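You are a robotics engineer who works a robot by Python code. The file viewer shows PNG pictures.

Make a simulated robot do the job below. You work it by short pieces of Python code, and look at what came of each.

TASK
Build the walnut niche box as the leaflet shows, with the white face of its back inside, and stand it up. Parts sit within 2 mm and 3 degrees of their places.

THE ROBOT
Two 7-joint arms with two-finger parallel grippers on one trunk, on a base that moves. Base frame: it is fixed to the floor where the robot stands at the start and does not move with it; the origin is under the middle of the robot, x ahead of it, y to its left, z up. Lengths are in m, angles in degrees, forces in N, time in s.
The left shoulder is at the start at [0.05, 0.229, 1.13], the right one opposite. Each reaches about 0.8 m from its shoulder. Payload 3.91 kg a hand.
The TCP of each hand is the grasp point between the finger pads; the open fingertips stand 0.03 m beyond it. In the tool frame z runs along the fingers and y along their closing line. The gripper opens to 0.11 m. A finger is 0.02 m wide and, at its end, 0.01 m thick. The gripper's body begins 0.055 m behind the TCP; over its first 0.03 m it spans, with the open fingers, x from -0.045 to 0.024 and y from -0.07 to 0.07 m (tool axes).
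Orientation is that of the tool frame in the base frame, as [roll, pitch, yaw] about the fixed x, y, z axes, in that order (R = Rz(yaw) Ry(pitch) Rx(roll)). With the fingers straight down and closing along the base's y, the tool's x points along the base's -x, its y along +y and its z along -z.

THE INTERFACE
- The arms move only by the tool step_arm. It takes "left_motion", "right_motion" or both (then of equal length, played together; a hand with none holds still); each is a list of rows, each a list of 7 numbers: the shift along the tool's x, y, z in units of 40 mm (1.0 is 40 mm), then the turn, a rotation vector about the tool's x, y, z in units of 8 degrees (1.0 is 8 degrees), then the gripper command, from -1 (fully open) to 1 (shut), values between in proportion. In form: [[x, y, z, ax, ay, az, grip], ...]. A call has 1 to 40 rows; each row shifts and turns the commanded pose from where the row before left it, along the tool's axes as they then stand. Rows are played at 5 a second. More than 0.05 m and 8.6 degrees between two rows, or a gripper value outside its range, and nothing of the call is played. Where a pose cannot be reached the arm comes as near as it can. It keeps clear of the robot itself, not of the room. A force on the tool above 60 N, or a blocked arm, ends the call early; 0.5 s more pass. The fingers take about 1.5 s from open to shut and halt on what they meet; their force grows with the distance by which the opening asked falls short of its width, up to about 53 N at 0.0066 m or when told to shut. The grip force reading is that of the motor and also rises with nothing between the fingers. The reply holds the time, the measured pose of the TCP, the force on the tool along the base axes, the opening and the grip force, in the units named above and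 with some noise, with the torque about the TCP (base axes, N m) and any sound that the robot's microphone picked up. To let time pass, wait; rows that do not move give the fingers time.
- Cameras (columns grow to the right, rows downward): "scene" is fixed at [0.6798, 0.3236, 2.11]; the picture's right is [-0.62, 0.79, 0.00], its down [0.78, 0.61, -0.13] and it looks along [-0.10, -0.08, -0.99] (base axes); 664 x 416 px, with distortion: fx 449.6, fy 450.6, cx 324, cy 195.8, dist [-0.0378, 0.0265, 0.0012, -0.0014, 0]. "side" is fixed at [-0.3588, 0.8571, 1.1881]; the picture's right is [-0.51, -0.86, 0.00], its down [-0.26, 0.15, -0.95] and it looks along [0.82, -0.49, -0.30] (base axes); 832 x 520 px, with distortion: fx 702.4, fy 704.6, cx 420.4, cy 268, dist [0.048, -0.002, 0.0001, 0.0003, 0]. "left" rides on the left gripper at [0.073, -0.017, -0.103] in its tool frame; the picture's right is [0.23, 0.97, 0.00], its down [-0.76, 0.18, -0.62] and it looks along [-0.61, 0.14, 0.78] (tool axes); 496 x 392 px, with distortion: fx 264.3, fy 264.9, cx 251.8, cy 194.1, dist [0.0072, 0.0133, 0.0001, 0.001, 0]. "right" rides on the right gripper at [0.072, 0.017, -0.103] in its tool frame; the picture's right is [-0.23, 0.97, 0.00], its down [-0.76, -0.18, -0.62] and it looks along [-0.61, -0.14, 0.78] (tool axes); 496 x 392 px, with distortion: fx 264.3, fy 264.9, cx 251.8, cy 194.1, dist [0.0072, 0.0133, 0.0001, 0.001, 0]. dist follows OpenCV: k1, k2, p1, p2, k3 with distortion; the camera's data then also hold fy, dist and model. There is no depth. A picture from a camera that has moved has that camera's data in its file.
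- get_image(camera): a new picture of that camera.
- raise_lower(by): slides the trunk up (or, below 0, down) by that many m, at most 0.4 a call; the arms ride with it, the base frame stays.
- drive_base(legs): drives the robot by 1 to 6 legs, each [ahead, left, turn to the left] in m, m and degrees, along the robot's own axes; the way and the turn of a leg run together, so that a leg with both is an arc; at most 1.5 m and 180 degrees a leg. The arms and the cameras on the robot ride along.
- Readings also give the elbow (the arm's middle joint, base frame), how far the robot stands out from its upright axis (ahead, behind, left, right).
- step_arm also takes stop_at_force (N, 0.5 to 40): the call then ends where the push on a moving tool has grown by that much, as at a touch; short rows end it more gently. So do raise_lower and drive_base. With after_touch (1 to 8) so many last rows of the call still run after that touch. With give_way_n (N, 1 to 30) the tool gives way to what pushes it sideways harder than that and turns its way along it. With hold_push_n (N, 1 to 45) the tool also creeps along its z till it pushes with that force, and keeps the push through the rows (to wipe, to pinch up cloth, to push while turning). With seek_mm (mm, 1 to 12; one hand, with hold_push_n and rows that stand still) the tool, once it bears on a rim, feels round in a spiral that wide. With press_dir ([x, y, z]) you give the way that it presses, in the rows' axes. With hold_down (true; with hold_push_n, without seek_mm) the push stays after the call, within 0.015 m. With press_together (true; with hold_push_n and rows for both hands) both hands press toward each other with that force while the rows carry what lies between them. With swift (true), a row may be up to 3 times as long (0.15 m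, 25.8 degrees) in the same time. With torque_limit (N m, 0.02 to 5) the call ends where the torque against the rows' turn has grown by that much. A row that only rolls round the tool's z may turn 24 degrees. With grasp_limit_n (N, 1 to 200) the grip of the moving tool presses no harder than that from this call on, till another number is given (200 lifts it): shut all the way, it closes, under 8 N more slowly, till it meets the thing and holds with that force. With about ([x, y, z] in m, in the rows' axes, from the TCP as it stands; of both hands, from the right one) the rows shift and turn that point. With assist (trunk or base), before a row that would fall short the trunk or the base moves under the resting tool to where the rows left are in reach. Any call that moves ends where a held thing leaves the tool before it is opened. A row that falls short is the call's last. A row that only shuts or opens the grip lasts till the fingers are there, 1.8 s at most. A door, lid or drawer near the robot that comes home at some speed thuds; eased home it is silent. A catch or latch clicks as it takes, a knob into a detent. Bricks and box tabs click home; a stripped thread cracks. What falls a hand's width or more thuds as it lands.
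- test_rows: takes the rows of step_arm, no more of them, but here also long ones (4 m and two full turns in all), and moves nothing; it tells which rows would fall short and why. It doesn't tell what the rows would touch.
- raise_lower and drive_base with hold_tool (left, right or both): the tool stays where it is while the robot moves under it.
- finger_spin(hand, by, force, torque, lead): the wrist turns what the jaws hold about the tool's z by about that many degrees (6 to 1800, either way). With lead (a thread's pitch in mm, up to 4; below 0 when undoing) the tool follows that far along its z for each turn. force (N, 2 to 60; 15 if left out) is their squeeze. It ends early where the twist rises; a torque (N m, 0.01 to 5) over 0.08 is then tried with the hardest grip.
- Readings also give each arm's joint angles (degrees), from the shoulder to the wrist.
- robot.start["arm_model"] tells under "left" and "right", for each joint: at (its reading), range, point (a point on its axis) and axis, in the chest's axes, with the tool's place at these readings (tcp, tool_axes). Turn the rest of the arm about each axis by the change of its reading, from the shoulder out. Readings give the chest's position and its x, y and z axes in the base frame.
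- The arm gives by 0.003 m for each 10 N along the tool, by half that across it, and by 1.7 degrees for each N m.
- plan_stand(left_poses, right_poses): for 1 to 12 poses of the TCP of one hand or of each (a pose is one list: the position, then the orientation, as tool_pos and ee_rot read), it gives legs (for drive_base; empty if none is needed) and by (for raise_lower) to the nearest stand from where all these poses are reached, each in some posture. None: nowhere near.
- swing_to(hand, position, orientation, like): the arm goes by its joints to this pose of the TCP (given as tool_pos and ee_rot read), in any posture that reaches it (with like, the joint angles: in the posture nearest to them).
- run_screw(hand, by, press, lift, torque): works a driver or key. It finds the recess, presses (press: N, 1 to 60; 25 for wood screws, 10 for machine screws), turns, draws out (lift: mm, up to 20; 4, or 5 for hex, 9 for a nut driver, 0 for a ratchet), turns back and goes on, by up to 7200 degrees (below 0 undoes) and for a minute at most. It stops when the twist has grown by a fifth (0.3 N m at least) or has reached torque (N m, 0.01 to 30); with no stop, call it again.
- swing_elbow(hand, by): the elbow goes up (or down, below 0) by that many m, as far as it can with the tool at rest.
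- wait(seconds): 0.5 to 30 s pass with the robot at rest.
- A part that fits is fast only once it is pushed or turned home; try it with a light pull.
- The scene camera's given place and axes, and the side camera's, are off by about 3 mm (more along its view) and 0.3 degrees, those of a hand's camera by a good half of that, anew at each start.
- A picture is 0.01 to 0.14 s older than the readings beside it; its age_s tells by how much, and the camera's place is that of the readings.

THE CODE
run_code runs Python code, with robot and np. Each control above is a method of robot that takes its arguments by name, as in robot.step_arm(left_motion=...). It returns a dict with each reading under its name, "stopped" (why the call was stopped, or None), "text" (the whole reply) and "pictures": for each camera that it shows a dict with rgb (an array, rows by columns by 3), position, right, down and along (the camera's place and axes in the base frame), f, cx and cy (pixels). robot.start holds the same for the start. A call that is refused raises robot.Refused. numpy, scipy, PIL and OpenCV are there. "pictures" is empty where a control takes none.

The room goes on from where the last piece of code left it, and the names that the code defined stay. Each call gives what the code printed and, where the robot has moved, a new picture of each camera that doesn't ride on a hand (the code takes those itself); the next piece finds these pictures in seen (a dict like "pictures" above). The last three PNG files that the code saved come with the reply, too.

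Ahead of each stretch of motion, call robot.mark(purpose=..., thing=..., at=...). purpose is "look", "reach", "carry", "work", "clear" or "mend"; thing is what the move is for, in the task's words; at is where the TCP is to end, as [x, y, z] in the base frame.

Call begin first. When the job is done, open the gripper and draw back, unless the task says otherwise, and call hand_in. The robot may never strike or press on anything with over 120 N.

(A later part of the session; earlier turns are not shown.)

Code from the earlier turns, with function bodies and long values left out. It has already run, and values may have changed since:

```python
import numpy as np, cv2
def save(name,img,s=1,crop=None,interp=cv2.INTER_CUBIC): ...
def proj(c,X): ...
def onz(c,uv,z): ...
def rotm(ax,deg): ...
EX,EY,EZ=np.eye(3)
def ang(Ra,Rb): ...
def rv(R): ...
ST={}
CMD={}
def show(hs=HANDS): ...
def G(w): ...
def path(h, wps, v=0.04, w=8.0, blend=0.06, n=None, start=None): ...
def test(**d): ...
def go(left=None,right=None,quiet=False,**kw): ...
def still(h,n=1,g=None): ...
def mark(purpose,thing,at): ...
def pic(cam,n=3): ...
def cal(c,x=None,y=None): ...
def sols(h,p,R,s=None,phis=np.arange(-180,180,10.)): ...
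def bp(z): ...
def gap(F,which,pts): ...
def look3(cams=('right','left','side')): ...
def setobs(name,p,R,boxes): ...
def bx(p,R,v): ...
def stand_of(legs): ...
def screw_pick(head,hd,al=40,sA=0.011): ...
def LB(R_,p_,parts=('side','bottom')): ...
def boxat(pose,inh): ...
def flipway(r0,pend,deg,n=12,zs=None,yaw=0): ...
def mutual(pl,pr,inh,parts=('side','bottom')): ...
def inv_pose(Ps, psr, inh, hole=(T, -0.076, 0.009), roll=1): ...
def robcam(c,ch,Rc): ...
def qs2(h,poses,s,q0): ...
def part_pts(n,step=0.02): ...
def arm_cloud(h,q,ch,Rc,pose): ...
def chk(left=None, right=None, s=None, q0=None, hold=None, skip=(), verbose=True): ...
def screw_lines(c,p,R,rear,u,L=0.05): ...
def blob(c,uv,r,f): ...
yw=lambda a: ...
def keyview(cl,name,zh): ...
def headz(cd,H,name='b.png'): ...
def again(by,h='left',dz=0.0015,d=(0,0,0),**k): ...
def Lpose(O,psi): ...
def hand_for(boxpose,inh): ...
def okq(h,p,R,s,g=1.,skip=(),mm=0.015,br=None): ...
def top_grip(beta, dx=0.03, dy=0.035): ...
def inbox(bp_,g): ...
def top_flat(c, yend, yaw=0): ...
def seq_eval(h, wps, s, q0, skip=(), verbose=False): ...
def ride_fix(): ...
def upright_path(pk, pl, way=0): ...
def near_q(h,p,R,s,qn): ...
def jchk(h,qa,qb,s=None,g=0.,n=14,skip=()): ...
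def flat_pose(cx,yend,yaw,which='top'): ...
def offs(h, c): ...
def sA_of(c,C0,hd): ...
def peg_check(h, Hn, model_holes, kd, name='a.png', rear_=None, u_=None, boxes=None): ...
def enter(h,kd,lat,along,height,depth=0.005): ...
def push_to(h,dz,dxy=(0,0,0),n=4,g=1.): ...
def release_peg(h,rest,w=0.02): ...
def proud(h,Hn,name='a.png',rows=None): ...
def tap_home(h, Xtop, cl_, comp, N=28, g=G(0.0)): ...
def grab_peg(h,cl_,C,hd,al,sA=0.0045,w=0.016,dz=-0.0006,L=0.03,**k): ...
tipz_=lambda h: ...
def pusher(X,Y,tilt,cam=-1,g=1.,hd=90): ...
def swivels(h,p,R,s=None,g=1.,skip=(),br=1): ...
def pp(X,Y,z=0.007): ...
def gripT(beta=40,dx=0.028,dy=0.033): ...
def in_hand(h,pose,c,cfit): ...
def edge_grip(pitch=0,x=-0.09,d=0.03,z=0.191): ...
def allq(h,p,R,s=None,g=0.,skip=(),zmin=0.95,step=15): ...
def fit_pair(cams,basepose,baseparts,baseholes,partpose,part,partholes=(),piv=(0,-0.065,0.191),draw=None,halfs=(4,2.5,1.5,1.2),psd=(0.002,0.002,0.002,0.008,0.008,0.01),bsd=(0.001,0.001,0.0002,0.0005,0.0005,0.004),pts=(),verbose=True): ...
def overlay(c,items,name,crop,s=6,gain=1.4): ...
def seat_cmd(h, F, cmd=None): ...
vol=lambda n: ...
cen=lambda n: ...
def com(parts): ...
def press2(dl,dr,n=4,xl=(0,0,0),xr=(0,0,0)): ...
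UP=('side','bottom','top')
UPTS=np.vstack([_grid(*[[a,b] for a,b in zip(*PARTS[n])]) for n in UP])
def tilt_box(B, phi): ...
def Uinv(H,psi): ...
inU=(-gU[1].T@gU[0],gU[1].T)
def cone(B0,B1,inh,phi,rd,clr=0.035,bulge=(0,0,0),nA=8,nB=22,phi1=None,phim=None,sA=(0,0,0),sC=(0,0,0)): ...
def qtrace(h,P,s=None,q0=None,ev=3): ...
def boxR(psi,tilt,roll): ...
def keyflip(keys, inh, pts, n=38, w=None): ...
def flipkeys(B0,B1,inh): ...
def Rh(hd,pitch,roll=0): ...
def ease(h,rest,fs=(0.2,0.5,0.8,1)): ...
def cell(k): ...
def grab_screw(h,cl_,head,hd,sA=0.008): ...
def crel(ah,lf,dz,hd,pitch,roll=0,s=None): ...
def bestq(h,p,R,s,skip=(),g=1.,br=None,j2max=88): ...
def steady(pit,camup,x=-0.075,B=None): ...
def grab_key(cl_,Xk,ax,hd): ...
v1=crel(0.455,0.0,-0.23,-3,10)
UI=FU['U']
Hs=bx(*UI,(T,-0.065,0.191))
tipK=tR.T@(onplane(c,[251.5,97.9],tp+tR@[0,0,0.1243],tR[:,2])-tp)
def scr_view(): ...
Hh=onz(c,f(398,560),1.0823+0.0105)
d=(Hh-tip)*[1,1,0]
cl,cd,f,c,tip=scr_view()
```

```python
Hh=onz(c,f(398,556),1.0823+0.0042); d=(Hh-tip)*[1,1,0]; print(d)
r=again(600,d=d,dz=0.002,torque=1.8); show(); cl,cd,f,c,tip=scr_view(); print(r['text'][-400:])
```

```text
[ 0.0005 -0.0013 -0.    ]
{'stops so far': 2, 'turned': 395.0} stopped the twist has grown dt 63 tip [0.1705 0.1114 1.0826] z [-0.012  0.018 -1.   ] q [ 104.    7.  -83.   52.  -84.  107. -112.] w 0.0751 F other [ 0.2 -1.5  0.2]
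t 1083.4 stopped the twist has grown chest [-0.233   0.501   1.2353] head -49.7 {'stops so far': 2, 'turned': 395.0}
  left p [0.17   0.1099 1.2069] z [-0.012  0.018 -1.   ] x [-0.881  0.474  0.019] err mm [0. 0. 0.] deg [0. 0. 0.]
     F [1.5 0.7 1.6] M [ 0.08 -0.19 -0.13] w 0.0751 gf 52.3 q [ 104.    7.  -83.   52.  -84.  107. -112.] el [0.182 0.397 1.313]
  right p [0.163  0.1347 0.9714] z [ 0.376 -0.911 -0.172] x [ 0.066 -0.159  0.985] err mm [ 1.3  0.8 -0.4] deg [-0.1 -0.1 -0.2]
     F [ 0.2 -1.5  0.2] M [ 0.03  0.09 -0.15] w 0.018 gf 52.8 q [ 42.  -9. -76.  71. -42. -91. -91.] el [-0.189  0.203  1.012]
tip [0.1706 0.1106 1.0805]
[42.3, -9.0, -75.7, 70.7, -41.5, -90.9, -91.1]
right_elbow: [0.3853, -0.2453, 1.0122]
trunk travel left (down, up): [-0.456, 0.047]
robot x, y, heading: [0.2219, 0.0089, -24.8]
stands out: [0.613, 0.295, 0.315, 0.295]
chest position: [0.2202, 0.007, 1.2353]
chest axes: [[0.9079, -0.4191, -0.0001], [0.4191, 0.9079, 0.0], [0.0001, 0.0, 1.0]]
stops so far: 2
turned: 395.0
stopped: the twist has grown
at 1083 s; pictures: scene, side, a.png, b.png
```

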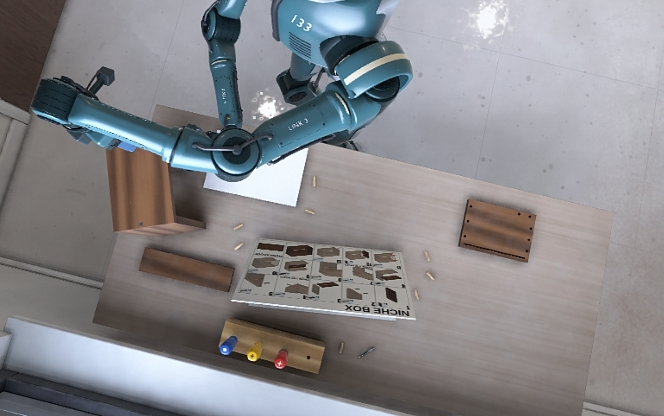

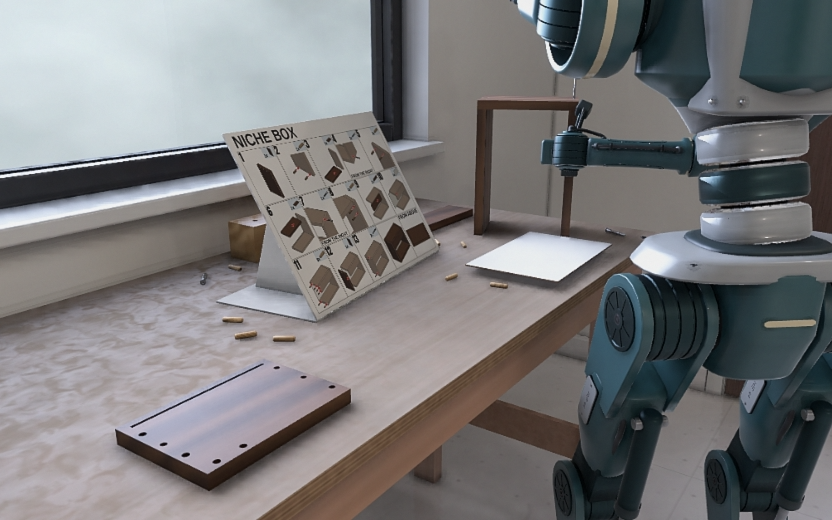

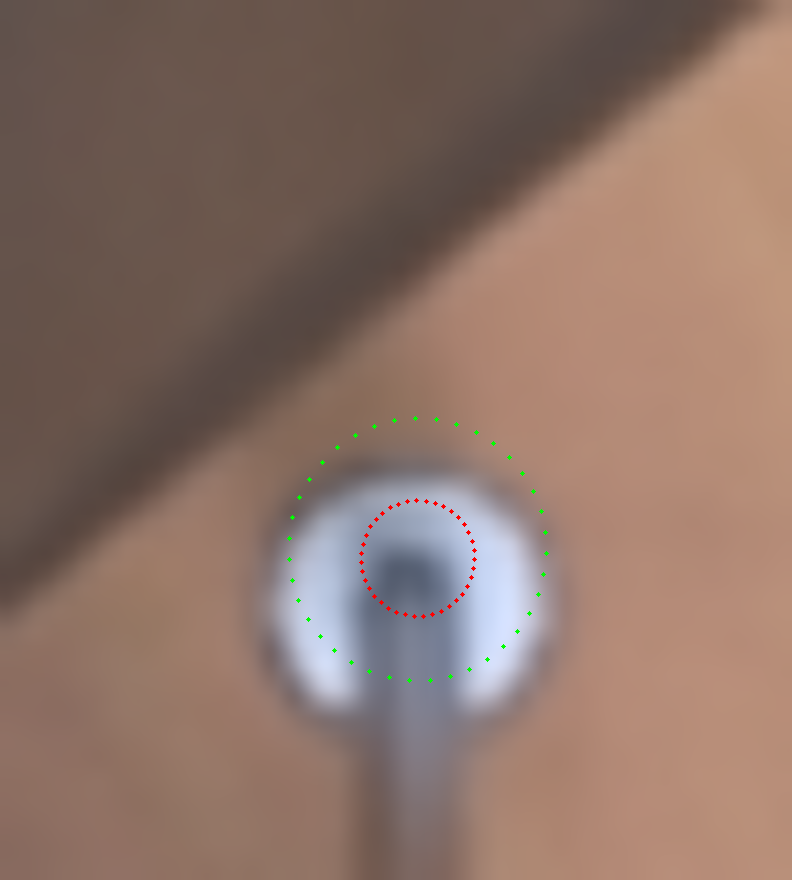

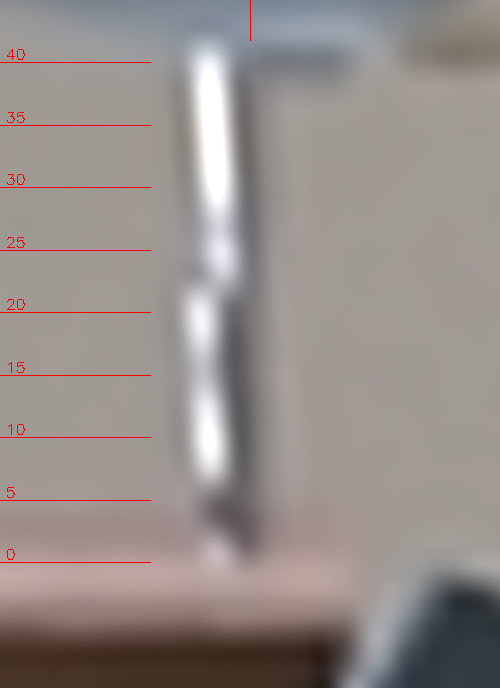

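```python
cr=pic('right',5); cl=pic('left',6)
save('a.png',cl['rgb']*1.3,6,crop=(150,0,370,150)); save('b.png',cr['rgb']*1.5,2.4); save('c.png',cd['rgb']*1.3,14,crop=(530,80,610,130))
print(proj(cal(cr),bx(*UI,(0,0,0.191))),proj(cal(cl),np.array([bx(*UI,(0,y_,0.2)) for y_ in (0,-0.06,-0.12)])))
```

```text
[130.6035 -51.8287] [[309.0708  31.2032]
 [249.3309  80.5792]
 [200.0193 121.112 ]]
at 1083 s; pictures: a.png, b.png, c.png
```

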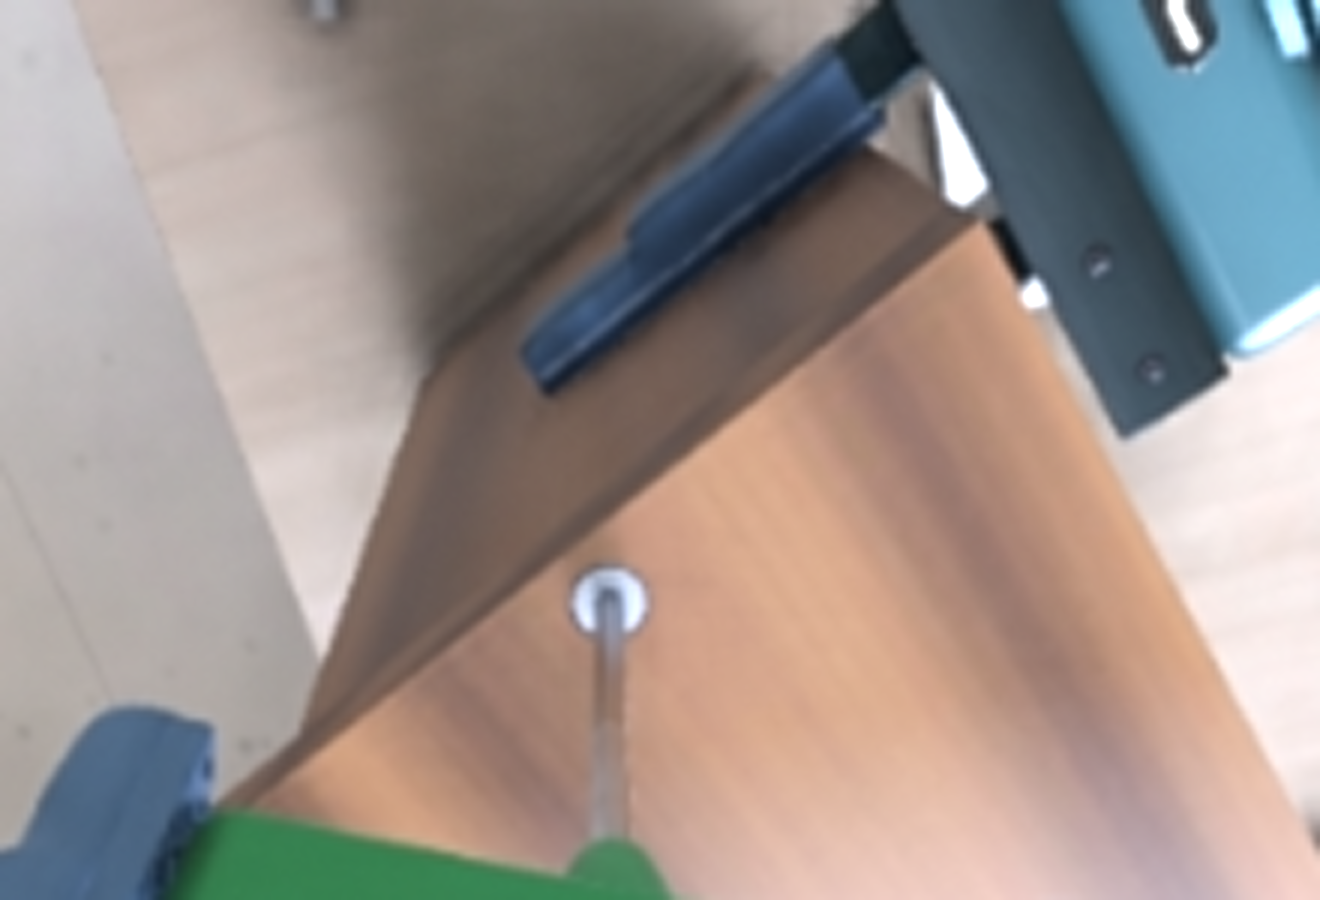

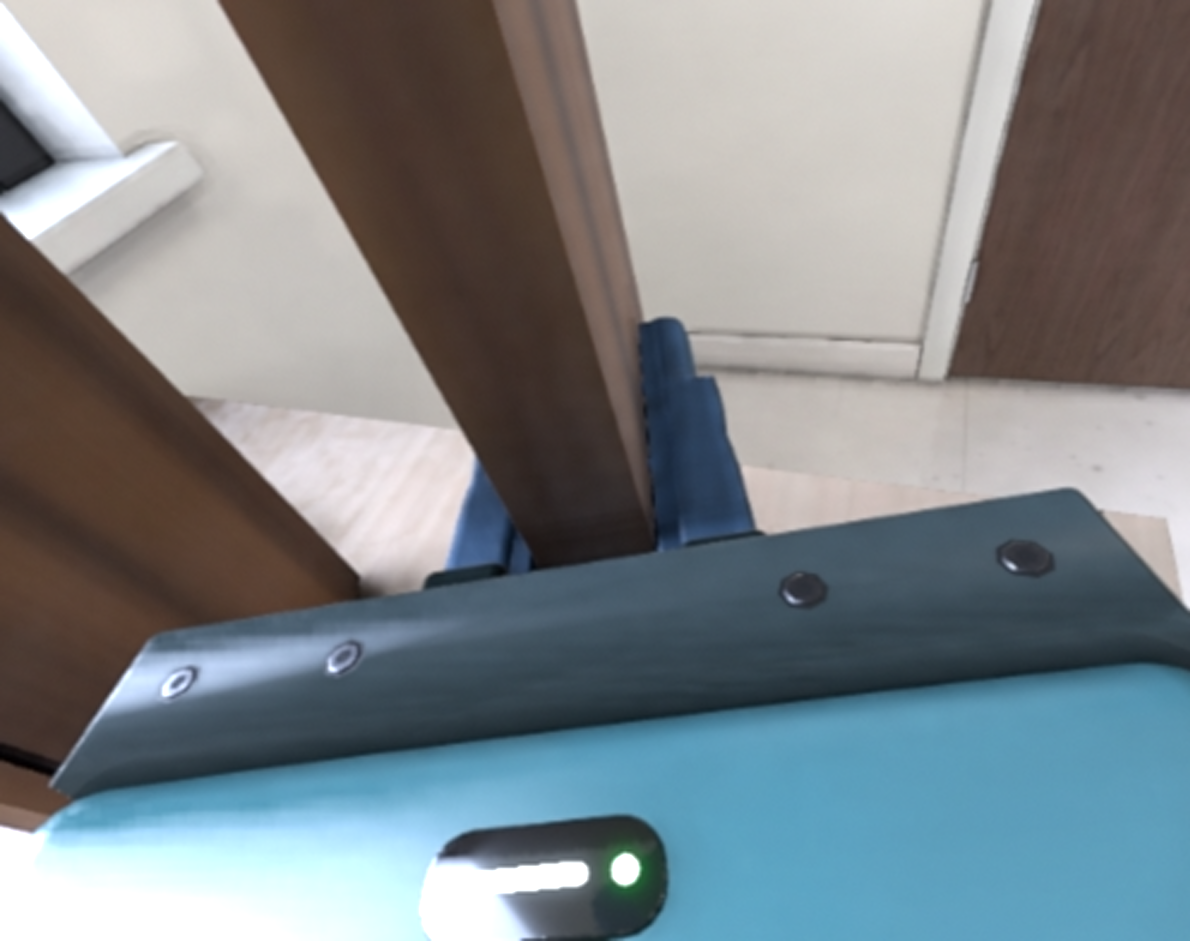

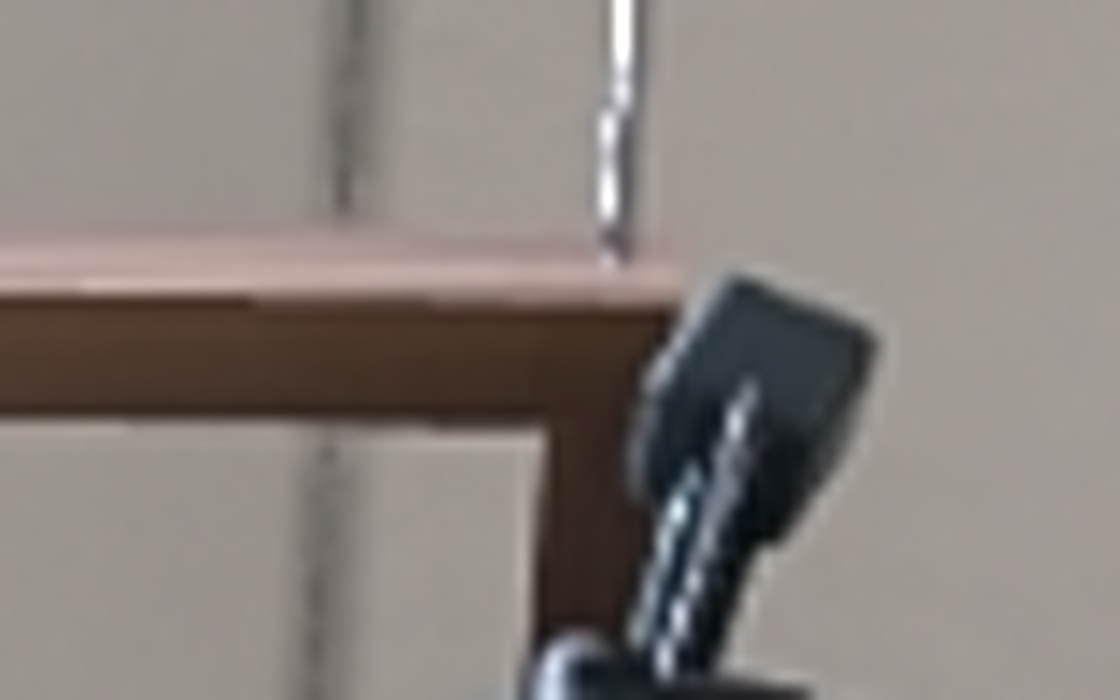

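```python
p,R,_=CMD['left']; tip=p+R@tipK
go(left=[(p-EZ*0.003,R,1.),(p-EZ*0.006,R,1.)],quiet=True); print(ST['left']['F'],ST['left']['M'])
p,R,_=CMD['left']; tip=p+R@tipK; R00=ST['left']['R'].copy()
PL=[(tip-R@rotm(EZ,a_)@tipK,R@rotm(EZ,a_),1.) for a_ in np.arange(3,31,3.)]
r=go(left=PL,torque_limit=1.3); show('right'); print('turned',rv(R00.T@ST['left']['R']))
```

```text
[ 2.1245  0.7787 13.4   ] [ 0.2314 -0.2616 -0.31  ]
t 1085.6 stopped stopped in row 6 (left hand): the torque grew by the amount asked; the commanded pose is now the measured one chest [-0.234   0.5     1.2347] head -49.7 {"left joints allow a turn about the tool's z of": [50.0, -290.0], 'stops so far': 2, 'stopped in row 6 (left hand)': 'the torque grew by the amount asked; the commanded pose is now the measured one'}
  left p [0.1697 0.1095 1.2055] z [-0.017  0.017 -1.   ] x [-0.8    0.6    0.024] err mm [0. 0. 0.] deg [0. 0. 0.]
     F [-1.3  1.2  0. ] M [0.03 0.09 0.16] w 0.0751 gf 52.4 q [ 104.    7.  -82.   51.  -84.  107. -121.] el [0.181 0.395 1.312]
t 1085.6 stopped stopped in row 6 (left hand): the torque grew by the amount asked; the commanded pose is now the measured one chest [-0.234   0.5     1.2347] head -49.7 {"left joints allow a turn about the tool's z of": [50.0, -290.0], 'stops so far': 2, 'stopped in row 6 (left hand)': 'the torque grew by the amount asked; the commanded pose is now the measured one'}
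  right p [0.163  0.1343 0.9714] z [ 0.339 -0.925 -0.172] x [ 0.06  -0.161  0.985] err mm [ 1.2  0.4 -0.4] deg [-0.1 -0.1 -2.5]
     F [-0.3 -0.3  0.8] M [-0.06  0.03 -0.44] w 0.018 gf 53.0 q [ 42. -11. -75.  68. -42. -92. -90.] el [-0.187  0.205  1.017]
turned [0.3437 0.5354 8.103 ]
at 1086 s; pictures: scene, side
```

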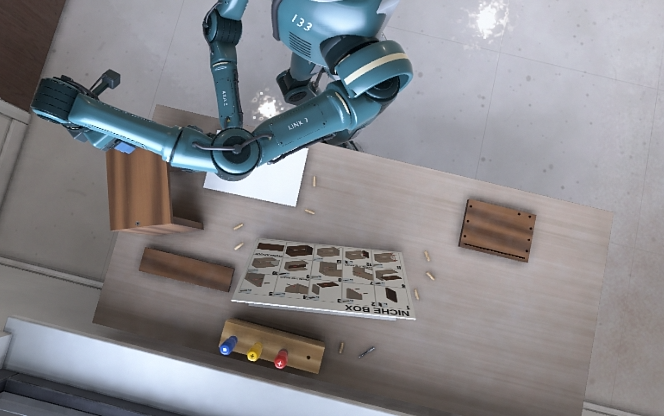

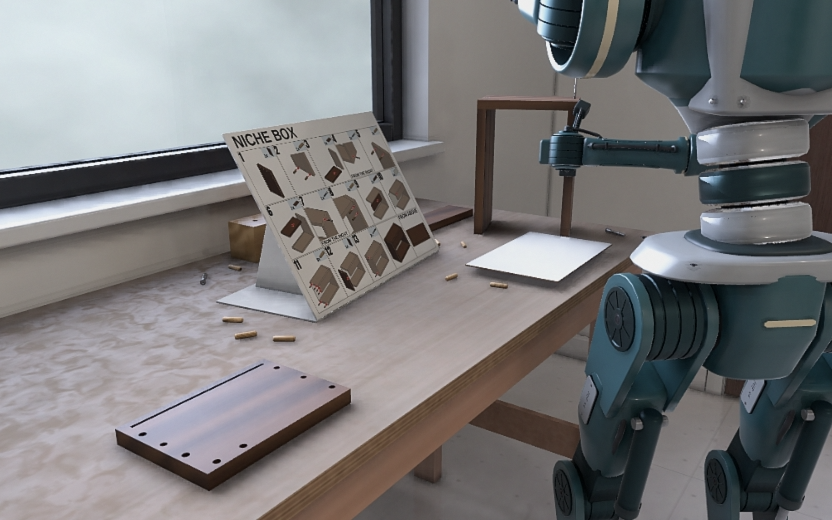

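```python
cR=CMD['right']; cL=CMD['left']
outR=(cR[0]-cR[1][:,2]*0.085,cR[1],G(0.045))
for rest in (crel(0.40,-0.36,-0.19,5,20),crel(0.36,-0.42,-0.2,0,25),crel(0.45,-0.25,-0.2,5,15)):
    PR=[(cR[0],cR[1],G(0.036)),(cR[0]-cR[1][:,2]*0.003,cR[1],G(0.042))]; PR+=path('right',[outR,v1+(G(0.045),),rest+(G(0.03),)],start=PR[-1],v=0.035,blend=0.025)
    chk(right=PR,skip=('U2',)); print(rest[0])
# the flip back, from candidate stands
UIe=Uinv(Hs,-70); UD=Lpose((0.028,0.725),-90)
def backkeys(B0,B1,inh):
    p0=hand_for(B0,inh)[0]; p1=hand_for(B1,inh)[0]; ps0=np.degrees(np.arctan2(-B0[1][1,1],-B0[1][0,1])); ps1=np.degrees(np.arctan2(-B1[1][1,1],-B1[1][0,1]))
    return [(0,p0[0],p0[1],ps0,0,180,0),(0.08,0.172,0.135,ps0,18,180,0.008),(0.17,0.18,0.15,ps0-2,40,180,0.025),(0.26,0.185,0.19,ps0-4,53,166,0.05),(0.45,0.19,0.33,-80,57,95,0.06),(0.64,0.195,0.50,-86,54,25,0.06),(0.76,0.20,0.62,ps1,44,0,0.045),(0.88,p1[0]-0.008,p1[1]-0.01,ps1,21,0,0.012),(1,p1[0],p1[1],ps1,0,0,0.001)]
PB=keyflip(backkeys(UIe,UD,inU),inU,UPTS,n=52); print(max(ang(a[1],b[1]) for a,b in zip(PB,PB[1:])),max(np.linalg.norm(a[0]-b[0]) for a,b in zip(PB,PB[1:])))
gI=hand_for(UIe,inU)
for s in [(-0.26,0.5,-15,1.13),(-0.26,0.48,0,1.13),(-0.28,0.52,-20,1.15),(-0.25,0.44,0,1.13)]:
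    b=bestq('left',*gI,s,skip=('U','U1','U2')); print(s,b)
    q0=near_q('left',*gI,s,np.array([75,15,-95,100,-30,10,90.])); rr=crel(0.36,-0.42,-0.2,0,25,s=s)
    chk(left=PB,right=[rr+(0.,)],s=s,q0={'left':q0,'right':near_q('right',*rr,s,np.array([10,60,-50,120,0,-30,-90.]))},hold=('left',inU,UP),skip=('U','U1','U2'))
```

```text
left n 19 err 0.0000 margin 15 jump 14 j2max 8 q [ 110.    8.  -96.   52.  -71.  100. -122.] el [0.18 0.4  1.34]
  right n 19 err 0.0000 margin 2 jump 14 j2max 105 q [ 10. 105. -51. 138. -36. -41. -54.] el [-0.61  0.12  1.3 ]
   {'l-arm': (0.208, ('wrist', 'U', 0)), 'l-hand': (0.177, ('hand', 'U', 0)), 'l-finger': (0.093, ('finger', 'U', 0)), 'r-arm': (0.066, ('wrist', 'U', 0)), 'r-hand': (0.033, ('hand', 'U', 0)), 'r-finger': (0.064, ('finger', 'U', 6)), 'l-r': (0.126, ('finger', 'hand', 0))}
[-0.2495 -0.0379  1.0447]
  left n 21 err 0.0000 margin 15 jump 14 j2max 8 q [ 110.    8.  -96.   52.  -71.  100. -122.] el [0.18 0.4  1.34]
  right n 21 err 0.0303 margin 2 jump 13 j2max 117 q [  9. 117. -61. 136. -48. -40. -35.] el [-0.6   0.14  1.36]
   {'l-arm': (0.208, ('wrist', 'U', 0)), 'l-hand': (0.177, ('hand', 'U', 0)), 'l-finger': (0.093, ('finger', 'U', 0)), 'r-arm': (0.066, ('wrist', 'U', 0)), 'r-hand': (0.033, ('hand', 'U', 0)), 'r-finger': (0.064, ('finger', 'U', 6)), 'l-r': (0.126, ('finger', 'hand', 0))}
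[-0.3211 -0.0462  1.0347]
  left n 16 err 0.0000 margin 15 jump 14 j2max 8 q [ 110.    8.  -96.   52.  -71.  100. -122.] el [0.18 0.4  1.34]
  right n 16 err 0.0000 margin 8 jump 10 j2max 70 q [ 19.  70. -51. 136. -20. -54. -94.] el [-0.56  0.09  1.12]
   {'l-arm': (0.208, ('wrist', 'U', 0)), 'l-hand': (0.177, ('hand', 'U', 0)), 'l-finger': (0.093, ('finger', 'U', 0)), 'r-arm': (0.066, ('wrist', 'U', 0)), 'r-hand': (0.033, ('hand', 'U', 0)), 'r-finger': (0.064, ('finger', 'U', 6)), 'l-r': (0.126, ('finger', 'hand', 0))}
[-0.1333 -0.0048  1.0347]
8.761197546885015 0.021380801256961672
(-0.26, 0.5, -15, 1.13) (22, [60, -1, -88, 78, 124, 27, -65], 0.079, 0.31)
  left n 52 err 0.3659 margin 2 jump 18 j2max 50 q [  16.   12.   38.   90.   93. -113. -170.] el [-0.04  0.76  0.85]
  right n 52 err 0.0000 margin 8 jump 0 j2max 117 q [ 10. 117. -62. 136. -48. -40. -36.] el [-0.36 -0.01  1.25]
   {'l-arm': (-0.007, ('upper', 'table', 51)), 'l-hand': (0.021, ('hand', 'leaflet', 51)), 'l-finger': (0.075, ('finger', 'leaflet', 51)), 'r-arm': (0.183, ('wrist', 'table', 0)), 'r-hand': (0.139, ('hand', 'table', 51)), 'r-finger': (0.107, ('finger', 's2', 0)), 'l-r': (0.148, ('hand', 'hand', 0)), 'load-table': (0.001, ('side', 'table', 51)), 'load-obs': (0.011, ('top', 'back', 1)), 'load-trunk': (0.064, ('side', 32)), 'load-l': (0.006, ('bottom', 'fore', 51)), 'load-r': (0.142, ('side', 'hand', 25))}
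(-0.26, 0.48, 0, 1.13) (8, [60, -15, -90, 67, 107, 18, -47], 0.079, 0.27)
  left n 52 err 0.3716 margin 2 jump 19 j2max 37 q [  27.   11.   17.   78.   90. -111. -170.] el [-0.06  0.78  0.87]
  right n 52 err 0.0000 margin 8 jump 0 j2max 117 q [ 10. 117. -62. 136. -48. -40. -36.] el [-0.22 -0.03  1.25]
   {'l-arm': (0.024, ('upper', 'table', 51)), 'l-hand': (0.021, ('hand', 'leaflet', 51)), 'l-finger': (0.075, ('finger', 'leaflet', 51)), 'r-arm': (0.138, ('wrist', 'table', 0)), 'r-hand': (0.103, ('hand', 's2', 0)), 'r-finger': (0.099, ('finger', 's2', 51)), 'l-r': (0.041, ('hand', 'hand', 1)), 'load-table': (0.001, ('side', 'table', 51)), 'load-obs': (0.011, ('top', 'back', 1)), 'load-trunk': (0.065, ('side', 31)), 'load-l': (0.029, ('bottom', 'fore', 51)), 'load-r': (0.035, ('top', 'finger', 0))}
(-0.28, 0.52, -20, 1.15) (23, [60, 1, -87, 72, 117, 27, -57], 0.079, 0.32)
  left n 52 err 0.3675 margin 2 jump 17 j2max 57 q [  13.   13.   41.   90.   91. -113. -170.] el [-0.05  0.77  0.86]
  right n 52 err 0.0000 margin 8 jump 0 j2max 117 q [ 10. 117. -62. 136. -48. -40. -36.] el [-0.42  0.02  1.27]
   {'l-arm': (0.014, ('upper', 'table', 51)), 'l-hand': (0.021, ('hand', 'leaflet', 51)), 'l-finger': (0.075, ('finger', 'leaflet', 51)), 'r-arm': (0.238, ('wrist', 'table', 0)), 'r-hand': (0.192, ('hand', 'table', 51)), 'r-finger': (0.138, ('finger', 'table', 0)), 'l-r': (0.183, ('hand', 'finger', 0)), 'load-table': (0.001, ('side', 'table', 51)), 'load-obs': (0.011, ('top', 'back', 1)), 'load-trunk': (0.084, ('side', 32)), 'load-l': (0.019, ('bottom', 'fore', 51)), 'load-r': (0.183, ('side', 'hand', 26))}
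(-0.25, 0.44, 0, 1.13) (16, [59, -7, -91, 79, 116, 20, -58], 0.079, 0.3)
  left n 52 err 0.3959 margin 2 jump 19 j2max 39 q [  28.   14.   22.   73.   93. -113. -170.] el [-0.04  0.75  0.88]
  right n 52 err 0.0000 margin 8 jump 0 j2max 117 q [ 10. 117. -62. 136. -48. -40. -36.] el [-0.21 -0.07  1.25]
   {'l-arm': (0.022, ('upper', 'table', 51)), 'l-hand': (0.021, ('hand', 'leaflet', 51)), 'l-finger': (0.075, ('finger', 'leaflet', 51)), 'r-arm': (0.137, ('wrist', 'table', 0)), 'r-hand': (0.102, ('hand', 's2', 0)), 'r-finger': (0.101, ('finger', 's2', 51)), 'l-r': (0.071, ('finger', 'finger', 0)), 'load-table': (0.001, ('side', 'table', 51)), 'load-obs': (0.011, ('top', 'back', 1)), 'load-trunk': (0.057, ('side', 31)), 'load-l': (0.005, ('bottom', 'fore', 51)), 'load-r': (0.039, ('top', 'finger', 0))}
at 1086 s; pictures: none, as the robot has not moved
```

```python
RESTR=(0.44,-0.48,-0.12,15,22)
rest=crel(*RESTR); m2=crel(0.5,-0.2,-0.19,5,14)
PR=[(cR[0],cR[1],G(0.036)),(cR[0]-cR[1][:,2]*0.003,cR[1],G(0.042))]; PR+=path('right',[outR,v1+(G(0.045),),m2,rest+(G(0.03),)],start=PR[-1],v=0.035,blend=0.025)
qq=chk(right=PR,skip=('U2',)); print(rest[0]); qRrest=qq['right']
PB=keyflip(backkeys(UIe,UD,inU),inU,UPTS,n=54)
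for s in [(-0.30,0.5,-20,1.13),(-0.30,0.56,-20,1.13),(-0.3,0.5,-8,1.13),(-0.34,0.6,-30,1.15)]:
    Q=sols('left',*gI,s); Q=Q[(Q[:,5]<0)&(Q[:,2]<0)&(Q[:,0]>40)&(np.abs(Q[:,4])<100)]; q0=Q[np.argmin(np.abs(Q[:,0]-75)),:7]; print(s,q0.round(0)); rr=crel(*RESTR,s=s)
    chk(left=PB,right=[rr+(0.,)],s=s,q0={'left':q0,'right':qRrest},hold=('left',inU,UP),skip=('U','U1','U2'))
    if s[1]==0.56: qtrace('left',PB,s,q0,ev=5)
```

```text
left n 23 err 0.0000 margin 15 jump 14 j2max 8 q [ 110.    8.  -96.   52.  -71.  100. -122.] el [0.18 0.4  1.34]
  right n 23 err 0.0000 margin 13 jump 21 j2max 108 q [ 73. 108. -87. 113. -42.  13. -52.] el [-0.65  0.17  1.26]
   {'l-arm': (0.208, ('wrist', 'U', 0)), 'l-hand': (0.177, ('hand', 'U', 0)), 'l-finger': (0.093, ('finger', 'U', 0)), 'r-arm': (0.066, ('wrist', 'U', 0)), 'r-hand': (0.033, ('hand', 'U', 0)), 'r-finger': (0.064, ('finger', 'U', 6)), 'l-r': (0.126, ('finger', 'hand', 0))}
[-0.3151 -0.1461  1.1147]
(-0.3, 0.5, -20, 1.13) [  74.    5. -102.   77.  -55.  -35.  134.]
  left n 54 err 0.3720 margin 2 jump 29 j2max 53 q [  18.   17.   42.   84.   92. -113. -170.] el [-0.04  0.76  0.86]
  right n 54 err 0.0000 margin 31 jump 0 j2max 108 q [ 73. 108. -86. 113. -41.  13. -52.] el [-0.5   0.01  1.15]
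   {'l-arm': (0.005, ('upper', 'table', 53)), 'l-hand': (0.021, ('hand', 'leaflet', 53)), 'l-finger': (0.075, ('finger', 'leaflet', 53)), 'r-arm': (0.276, ('wrist', 'table', 53)), 'r-hand': (0.231, ('hand', 'table', 0)), 'r-finger': (0.201, ('finger', 'table', 53)), 'l-r': (0.25, ('hand', 'finger', 2)), 'load-table': (0.001, ('side', 'table', 53)), 'load-obs': (0.011, ('top', 'back', 1)), 'load-trunk': (0.104, ('side', 33)), 'load-l': (0.009, ('bottom', 'fore', 53)), 'load-r': (0.223, ('side', 'finger', 24))}
(-0.3, 0.56, -20, 1.13) [  73.   -8. -102.   59.  -60.  -31.  141.]
  left n 54 err 0.3497 margin 2 jump 31 j2max 53 q [  15.   13.   34.   92.   90. -107. -170.] el [-0.06  0.8   0.85]
  right n 54 err 0.0000 margin 31 jump 0 j2max 108 q [ 73. 108. -86. 113. -41.  13. -52.] el [-0.5   0.07  1.15]
   {'l-arm': (0.009, ('upper', 'table', 53)), 'l-hand': (0.021, ('hand', 'leaflet', 53)), 'l-finger': (0.075, ('finger', 'leaflet', 53)), 'r-arm': (0.265, ('wrist', 'table', 0)), 'r-hand': (0.222, ('hand', 'table', 53)), 'r-finger': (0.191, ('finger', 'table', 53)), 'l-r': (0.196, ('hand', 'finger', 1)), 'load-table': (0.001, ('side', 'table', 53)), 'load-obs': (0.011, ('top', 'back', 1)), 'load-trunk': (0.106, ('side', 34)), 'load-l': (0.048, ('bottom', 'fore', 53)), 'load-r': (0.179, ('side', 'finger', 25))}
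    0 [0.164 0.137 0.983] pitch -4 [ 73.  -7. -98.  61. -50. -26. 130.] 0.000 [0.08 0.61 1.04]
    5 [0.175 0.137 1.015] pitch 18 [  98.   -9. -114.   64.   19.  -17.   95.] 0.000 [0.09 0.59 1.16]
    10 [0.182 0.162 1.026] pitch 38 [ 103.   -8. -109.   59.   97.  -29.   17.] 0.000 [0.08 0.6  1.19]
    15 [0.186 0.212 1.022] pitch 47 [ 96.   0. -94.  64.  94. -46. -15.] 0.000 [0.11 0.64 1.16]
    20 [0.189 0.28  1.018] pitch 52 [ 92.  11. -85.  74.  95. -58. -59.] 0.000 [0.13 0.69 1.14]
    25 [0.191 0.356 1.015] pitch 57 [  89.   22.  -80.   83.   96.  -67. -100.] 0.000 [0.14 0.75 1.13]
    30 [0.193 0.438 1.011] pitch 61 [  86.   34.  -76.   95.   96.  -74. -140.] 0.000 [0.13 0.82 1.12]
    35 [0.196 0.527 1.007] pitch 60 [  70.   46.  -55.  106.   90.  -84. -170.] 0.023 [0.1  0.88 1.06]
    40 [0.2   0.62  0.996] pitch 52 [  40.   52.  -20.  112.   90.  -90. -170.] 0.169 [0.04 0.94 0.99]
    45 [0.208 0.673 0.962] pitch 35 [  16.   38.   11.  107.   91.  -95. -170.] 0.254 [-0.03  0.91  0.9 ]
    50 [0.216 0.688 0.928] pitch 17 [  14.   21.   27.   98.   90. -103. -170.] 0.319 [-0.05  0.84  0.86]
    53 [0.219 0.69  0.909] pitch 8 [  15.   13.   34.   92.   90. -107. -170.] 0.350 [-0.06  0.8   0.85]
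(-0.3, 0.5, -8, 1.13) [  77.  -13. -110.   62.  -64.  -33.  152.]
  left n 54 err 0.0137 margin 2 jump 60 j2max 68 q [  47.   61.  -63.   76.  -19.   68. -104.] el [-0.06  0.96  1.02]
  right n 54 err 0.0000 margin 31 jump 0 j2max 108 q [ 73. 108. -86. 113. -41.  13. -52.] el [-0.4  -0.02  1.15]
   {'l-arm': (0.042, ('wrist', 'leaflet', 53)), 'l-hand': (0.021, ('hand', 'leaflet', 53)), 'l-finger': (0.075, ('finger', 'leaflet', 53)), 'r-arm': (0.22, ('wrist', 'table', 0)), 'r-hand': (0.189, ('hand', 'table', 0)), 'r-finger': (0.186, ('finger', 's2', 53)), 'l-r': (0.123, ('finger', 'finger', 1)), 'load-table': (0.001, ('side', 'table', 53)), 'load-obs': (0.011, ('top', 'back', 1)), 'load-trunk': (0.104, ('side', 33)), 'load-l': (0.049, ('top', 'wrist', 53)), 'load-r': (0.098, ('side', 'finger', 15))}
(-0.34, 0.6, -30, 1.15) [  76.   -5. -110.   48.  -61.  -35.  155.]
  left n 54 err 0.3661 margin 2 jump 48 j2max 61 q [  12.   16.   40.   88.   90. -103. -170.] el [-0.07  0.82  0.86]
  right n 54 err 0.0000 margin 31 jump 0 j2max 108 q [ 73. 108. -86. 113. -41.  13. -52.] el [-0.62  0.15  1.17]
   {'l-arm': (0.029, ('upper', 'table', 53)), 'l-hand': (0.021, ('hand', 'leaflet', 53)), 'l-finger': (0.075, ('finger', 'leaflet', 53)), 'r-arm': (0.375, ('wrist', 'table', 0)), 'r-hand': (0.33, ('hand', 'table', 0)), 'r-finger': (0.267, ('finger', 'table', 0)), 'l-r': (0.295, ('hand', 'finger', 0)), 'load-table': (0.001, ('side', 'table', 53)), 'load-obs': (0.011, ('top', 'back', 1)), 'load-trunk': (0.15, ('side', 35)), 'load-l': (0.032, ('top', 'wrist', 46)), 'load-r': (0.284, ('side', 'finger', 26))}
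at 1086 s; pictures: none, as the robot has not moved
```

```python
def backkeys(B0,B1,inh):
    p0=hand_for(B0,inh)[0]; p1=hand_for(B1,inh)[0]; ps0=np.degrees(np.arctan2(-B0[1][1,1],-B0[1][0,1])); ps1=np.degrees(np.arctan2(-B1[1][1,1],-B1[1][0,1]))
    return [(0,p0[0],p0[1],ps0,0,180,0),(0.08,0.16,0.137,ps0-9,15,180,0.012),(0.17,0.158,0.165,ps0-19,36,178,0.04),(0.26,0.165,0.215,-92,51,160,0.055),(0.45,0.19,0.35,-92,56,92,0.06),(0.64,0.205,0.50,-90,53,24,0.06),(0.76,0.21,0.615,ps1,43,0,0.045),(0.88,p1[0]-0.004,p1[1]-0.012,ps1,21,0,0.012),(1,p1[0],p1[1],ps1,0,0,0.001)]
PB=keyflip(backkeys(UIe,UD,inU),inU,UPTS,n=56); print(max(ang(a[1],b[1]) for a,b in zip(PB,PB[1:])))
for s in [(-0.31,0.47,-5,1.12),(-0.31,0.45,-10,1.12),(-0.30,0.42,-5,1.12)]:
    Q=sols('left',*gI,s); Q=Q[(Q[:,2]<0)&(Q[:,0]>30)&(np.abs(Q[:,4])<100)]; q0=Q[np.argmin(np.abs(Q[:,0]-60)),:7]; print(s,q0.round(0)); rr=crel(*RESTR,s=s)
    chk(left=PB,right=[rr+(0.,)],s=s,q0={'left':q0,'right':qRrest},hold=('left',inU,UP),skip=('U','U1','U2'))
    qtrace('left',PB,s,q0,ev=6)
```

```text
7.046520096873789
(-0.31, 0.47, -5, 1.12) [ 63.  -8. -87.  65. -82. -16. 144.]
  left n 56 err 0.0000 margin 15 jump 14 j2max 62 q [  51.   56.  -62.   68.  -22.   75. -101.] el [-0.07  0.93  1.01]
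  right n 56 err 0.0000 margin 31 jump 0 j2max 108 q [ 73. 108. -86. 113. -41.  13. -52.] el [-0.38 -0.06  1.14]
   {'l-arm': (0.042, ('wrist', 'leaflet', 55)), 'l-hand': (0.021, ('hand', 'leaflet', 55)), 'l-finger': (0.075, ('finger', 'leaflet', 55)), 'r-arm': (0.211, ('wrist', 'table', 0)), 'r-hand': (0.181, ('hand', 'table', 0)), 'r-finger': (0.179, ('finger', 's2', 55)), 'l-r': (0.119, ('finger', 'finger', 3)), 'load-table': (0.001, ('side', 'table', 55)), 'load-obs': (0.012, ('top', 'back', 2)), 'load-trunk': (0.124, ('side', 33)), 'load-l': (0.049, ('top', 'wrist', 55)), 'load-r': (0.06, ('side', 'finger', 11))}
    0 [0.161 0.138 0.981] pitch -5 [ 63.  -8. -84.  67. -75. -10. 136.] 0.000 [0.03 0.61 0.98]
    6 [0.159 0.147 1.027] pitch 18 [  95.   -7. -105.   67.  -28.    9.  126.] 0.000 [0.06 0.61 1.14]
    12 [0.162 0.198 1.033] pitch 40 [ 107.   -7. -111.   62.  -30.   37.  124.] 0.000 [0.05 0.61 1.2 ]
    18 [0.175 0.268 1.026] pitch 48 [ 103.    2. -102.   66.  -46.   53.   97.] 0.000 [0.06 0.66 1.19]
    24 [0.19  0.347 1.02 ] pitch 55 [ 98.  12. -93.  70. -57.  67.  57.] 0.000 [0.07 0.71 1.16]
    30 [0.199 0.429 1.014] pitch 59 [ 95.  24. -87.  79. -65.  73.  18.] 0.000 [0.06 0.77 1.15]
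    36 [0.206 0.519 1.008] pitch 60 [ 92.  38. -84.  89. -69.  74. -18.] 0.000 [0.03 0.85 1.13]
    42 [0.21  0.62  0.994] pitch 50 [ 83.  56. -77.  92. -63.  72. -53.] 0.000 [-0.03  0.92  1.1 ]
    48 [0.215 0.677 0.952] pitch 30 [ 67.  62. -70.  83. -42.  68. -80.] 0.000 [-0.07  0.95  1.06]
    54 [0.218 0.69  0.915] pitch 11 [ 53.  58. -63.  70. -24.  74. -99.] 0.000 [-0.07  0.93  1.02]
    55 [0.219 0.69  0.909] pitch 8 [  51.   56.  -62.   68.  -22.   75. -101.] 0.000 [-0.07  0.93  1.01]
(-0.31, 0.45, -10, 1.12) [ 62.   2. -86.  76. -67. -18. 129.]
  left n 56 err 0.0000 margin 24 jump 10 j2max 73 q [  50.   66.  -68.   70.  -13.   76. -107.] el [-0.06  0.92  1.04]
  right n 56 err 0.0000 margin 31 jump 0 j2max 108 q [ 73. 108. -86. 113. -41.  13. -52.] el [-0.42 -0.07  1.14]
   {'l-arm': (0.042, ('wrist', 'leaflet', 55)), 'l-hand': (0.021, ('hand', 'leaflet', 55)), 'l-finger': (0.075, ('finger', 'leaflet', 55)), 'r-arm': (0.235, ('wrist', 'table', 55)), 'r-hand': (0.196, ('hand', 'table', 0)), 'r-finger': (0.188, ('finger', 'table', 55)), 'l-r': (0.187, ('finger', 'finger', 4)), 'load-table': (0.001, ('side', 'table', 55)), 'load-obs': (0.012, ('top', 'back', 2)), 'load-trunk': (0.124, ('side', 33)), 'load-l': (0.049, ('top', 'wrist', 55)), 'load-r': (0.122, ('side', 'finger', 10))}
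    0 [0.161 0.138 0.981] pitch -5 [ 65.   3. -86.  78. -57. -15. 122.] 0.000 [0.06 0.61 0.99]
    6 [0.159 0.147 1.027] pitch 18 [  99.    3. -109.   78.  -14.    3.  116.] 0.000 [0.08 0.61 1.16]
    12 [0.162 0.198 1.033] pitch 40 [ 115.    1. -120.   74.  -18.   30.  119.] 0.000 [0.06 0.61 1.24]
    18 [0.175 0.268 1.026] pitch 48 [ 109.   12. -110.   77.  -39.   46.   96.] 0.000 [0.08 0.66 1.21]
    24 [0.19  0.347 1.02 ] pitch 55 [102.  23. -97.  80. -54.  63.  59.] 0.000 [0.08 0.72 1.18]
    30 [0.199 0.429 1.014] pitch 59 [ 97.  35. -90.  87. -64.  71.  19.] 0.000 [0.07 0.78 1.15]
    36 [0.206 0.519 1.008] pitch 60 [ 93.  50. -85.  95. -68.  74. -18.] 0.000 [0.03 0.85 1.13]
    42 [0.21  0.62  0.994] pitch 50 [ 84.  67. -78.  96. -60.  71. -55.] 0.000 [-0.03  0.91  1.11]
    48 [0.215 0.677 0.952] pitch 30 [ 67.  73. -74.  85. -36.  68. -84.] 0.000 [-0.07  0.94  1.08]
    54 [0.218 0.69  0.915] pitch 11 [  52.   68.  -69.   73.  -16.   74. -105.] 0.000 [-0.06  0.92  1.04]
    55 [0.219 0.69  0.909] pitch 8 [  50.   66.  -68.   70.  -13.   76. -107.] 0.000 [-0.06  0.92  1.04]
(-0.3, 0.42, -5, 1.12) [ 61.   2. -87.  80. -69. -17. 130.]
  left n 56 err 0.0000 margin 23 jump 10 j2max 67 q [  53.   60.  -67.   64.  -18.   82. -105.] el [-0.07  0.89  1.02]
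  right n 56 err 0.0000 margin 31 jump 0 j2max 108 q [ 73. 108. -86. 113. -41.  13. -52.] el [-0.37 -0.11  1.14]
   {'l-arm': (0.042, ('wrist', 'leaflet', 55)), 'l-hand': (0.021, ('hand', 'leaflet', 55)), 'l-finger': (0.075, ('finger', 'leaflet', 55)), 'r-arm': (0.226, ('wrist', 'table', 0)), 'r-hand': (0.195, ('hand', 'table', 0)), 'r-finger': (0.186, ('finger', 'table', 0)), 'l-r': (0.163, ('finger', 'finger', 3)), 'load-table': (0.001, ('side', 'table', 55)), 'load-obs': (0.012, ('top', 'back', 2)), 'load-trunk': (0.114, ('side', 33)), 'load-l': (0.049, ('top', 'wrist', 55)), 'load-r': (0.096, ('side', 'finger', 10))}
    0 [0.161 0.138 0.981] pitch -5 [ 64.   2. -87.  81. -59. -13. 123.] 0.000 [0.05 0.61 0.99]
    6 [0.159 0.147 1.027] pitch 18 [  99.    2. -108.   81.  -18.    5.  118.] 0.000 [0.08 0.61 1.16]
    12 [0.162 0.198 1.033] pitch 40 [ 114.    1. -118.   76.  -20.   31.  118.] 0.000 [0.05 0.61 1.24]
    18 [0.175 0.268 1.026] pitch 48 [ 108.   11. -108.   78.  -40.   48.   94.] 0.000 [0.07 0.66 1.21]
    24 [0.19  0.347 1.02 ] pitch 55 [101.  21. -96.  80. -54.  64.  56.] 0.000 [0.07 0.71 1.17]
    30 [0.199 0.429 1.014] pitch 59 [ 97.  33. -89.  87. -63.  73.  16.] 0.000 [0.05 0.77 1.15]
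    36 [0.206 0.519 1.008] pitch 60 [ 93.  47. -84.  93. -67.  75. -22.] 0.000 [0.01 0.84 1.13]
    42 [0.21  0.62  0.994] pitch 50 [ 84.  62. -78.  92. -59.  74. -58.] 0.000 [-0.05  0.89  1.11]
    48 [0.215 0.677 0.952] pitch 30 [ 68.  67. -73.  80. -38.  73. -86.] 0.000 [-0.08  0.91  1.07]
    54 [0.218 0.69  0.915] pitch 11 [  55.   62.  -68.   66.  -20.   80. -103.] 0.000 [-0.07  0.9   1.03]
    55 [0.219 0.69  0.909] pitch 8 [  53.   60.  -67.   64.  -18.   82. -105.] 0.000 [-0.07  0.89  1.02]
at 1086 s; pictures: none, as the robot has not moved
```

```python
cL=CMD['left']; aS=(np.array([0.19,0.125,1.255]),yw(-100),1.)
PL=[(cL[0]+EZ*0.003,cL[1],1.),(cL[0]+EZ*0.012,cL[1],1.)]; PL+=path('left',[(cL[0]+EZ*0.03,cL[1]@rotm(EZ,-12)),aS],start=PL[-1],blend=0.01)
PRR=still('right',2)+PR
chk(left=PL,right=PRR,skip=('U2',))
if test(left=PL,right=PRR):
    mark('clear','screw',aS[0]); r=go(left=PL,right=PRR)
    cl=pic('left',5); save('a.png',cl['rgb'],2.5)
```

```text
left n 25 err 0.0000 margin 14 jump 14 j2max 7 q [ 123.    6. -117.   49.  -51.   97.  -13.] el [0.16 0.42 1.4 ]
  right n 25 err 0.0000 margin 12 jump 21 j2max 108 q [ 73. 108. -87. 113. -42.  13. -52.] el [-0.65  0.17  1.26]
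   {'l-arm': (0.211, ('wrist', 'U', 0)), 'l-hand': (0.18, ('hand', 'U', 0)), 'l-finger': (0.096, ('finger', 'U', 0)), 'r-arm': (0.066, ('wrist', 'U', 0)), 'r-hand': (0.033, ('hand', 'U', 2)), 'r-finger': (0.064, ('finger', 'U', 8)), 'l-r': (0.129, ('finger', 'hand', 0))}
test(25 rows): every row is in reach
t 1091.4 stopped None chest [-0.2337  0.5     1.2343] head -49.6 {"left joints allow a turn about the tool's z of": [160.0, -180.0], "right joints allow a turn about the tool's z of": [330.0, -150.0], 'stops so far': 2}
  left p [0.1911 0.1245 1.2551] z [-0.005 -0.001 -1.   ] x [-0.182 -0.983  0.002] err mm [ 1.1 -0.5  0.1] deg [-0.   0.3 -0.5]
     F [-0.3 -0.1 -0.4] M [ 0.01 -0.02  0.01] w 0.0751 gf 52.5 q [111.   9. -88.  48. -77. 108.  -9.] el [0.18 0.41 1.35]
  right p [-0.324  -0.1301  1.1178] z [ 0.745 -0.552 -0.375] x [ 0.3   -0.224  0.927] err mm [-8.9 16.   3.1] deg [ 0.  -0.  -1.9]
     F [-0.1 -0.4  0.6] M [ 0.02  0.   -0.03] w 0.0299 gf 0.0 q [ 63. 112. -81. 116. -27.   8. -64.] el [-0.656  0.189  1.28 ]
at 1091 s; pictures: scene, side, a.png
```

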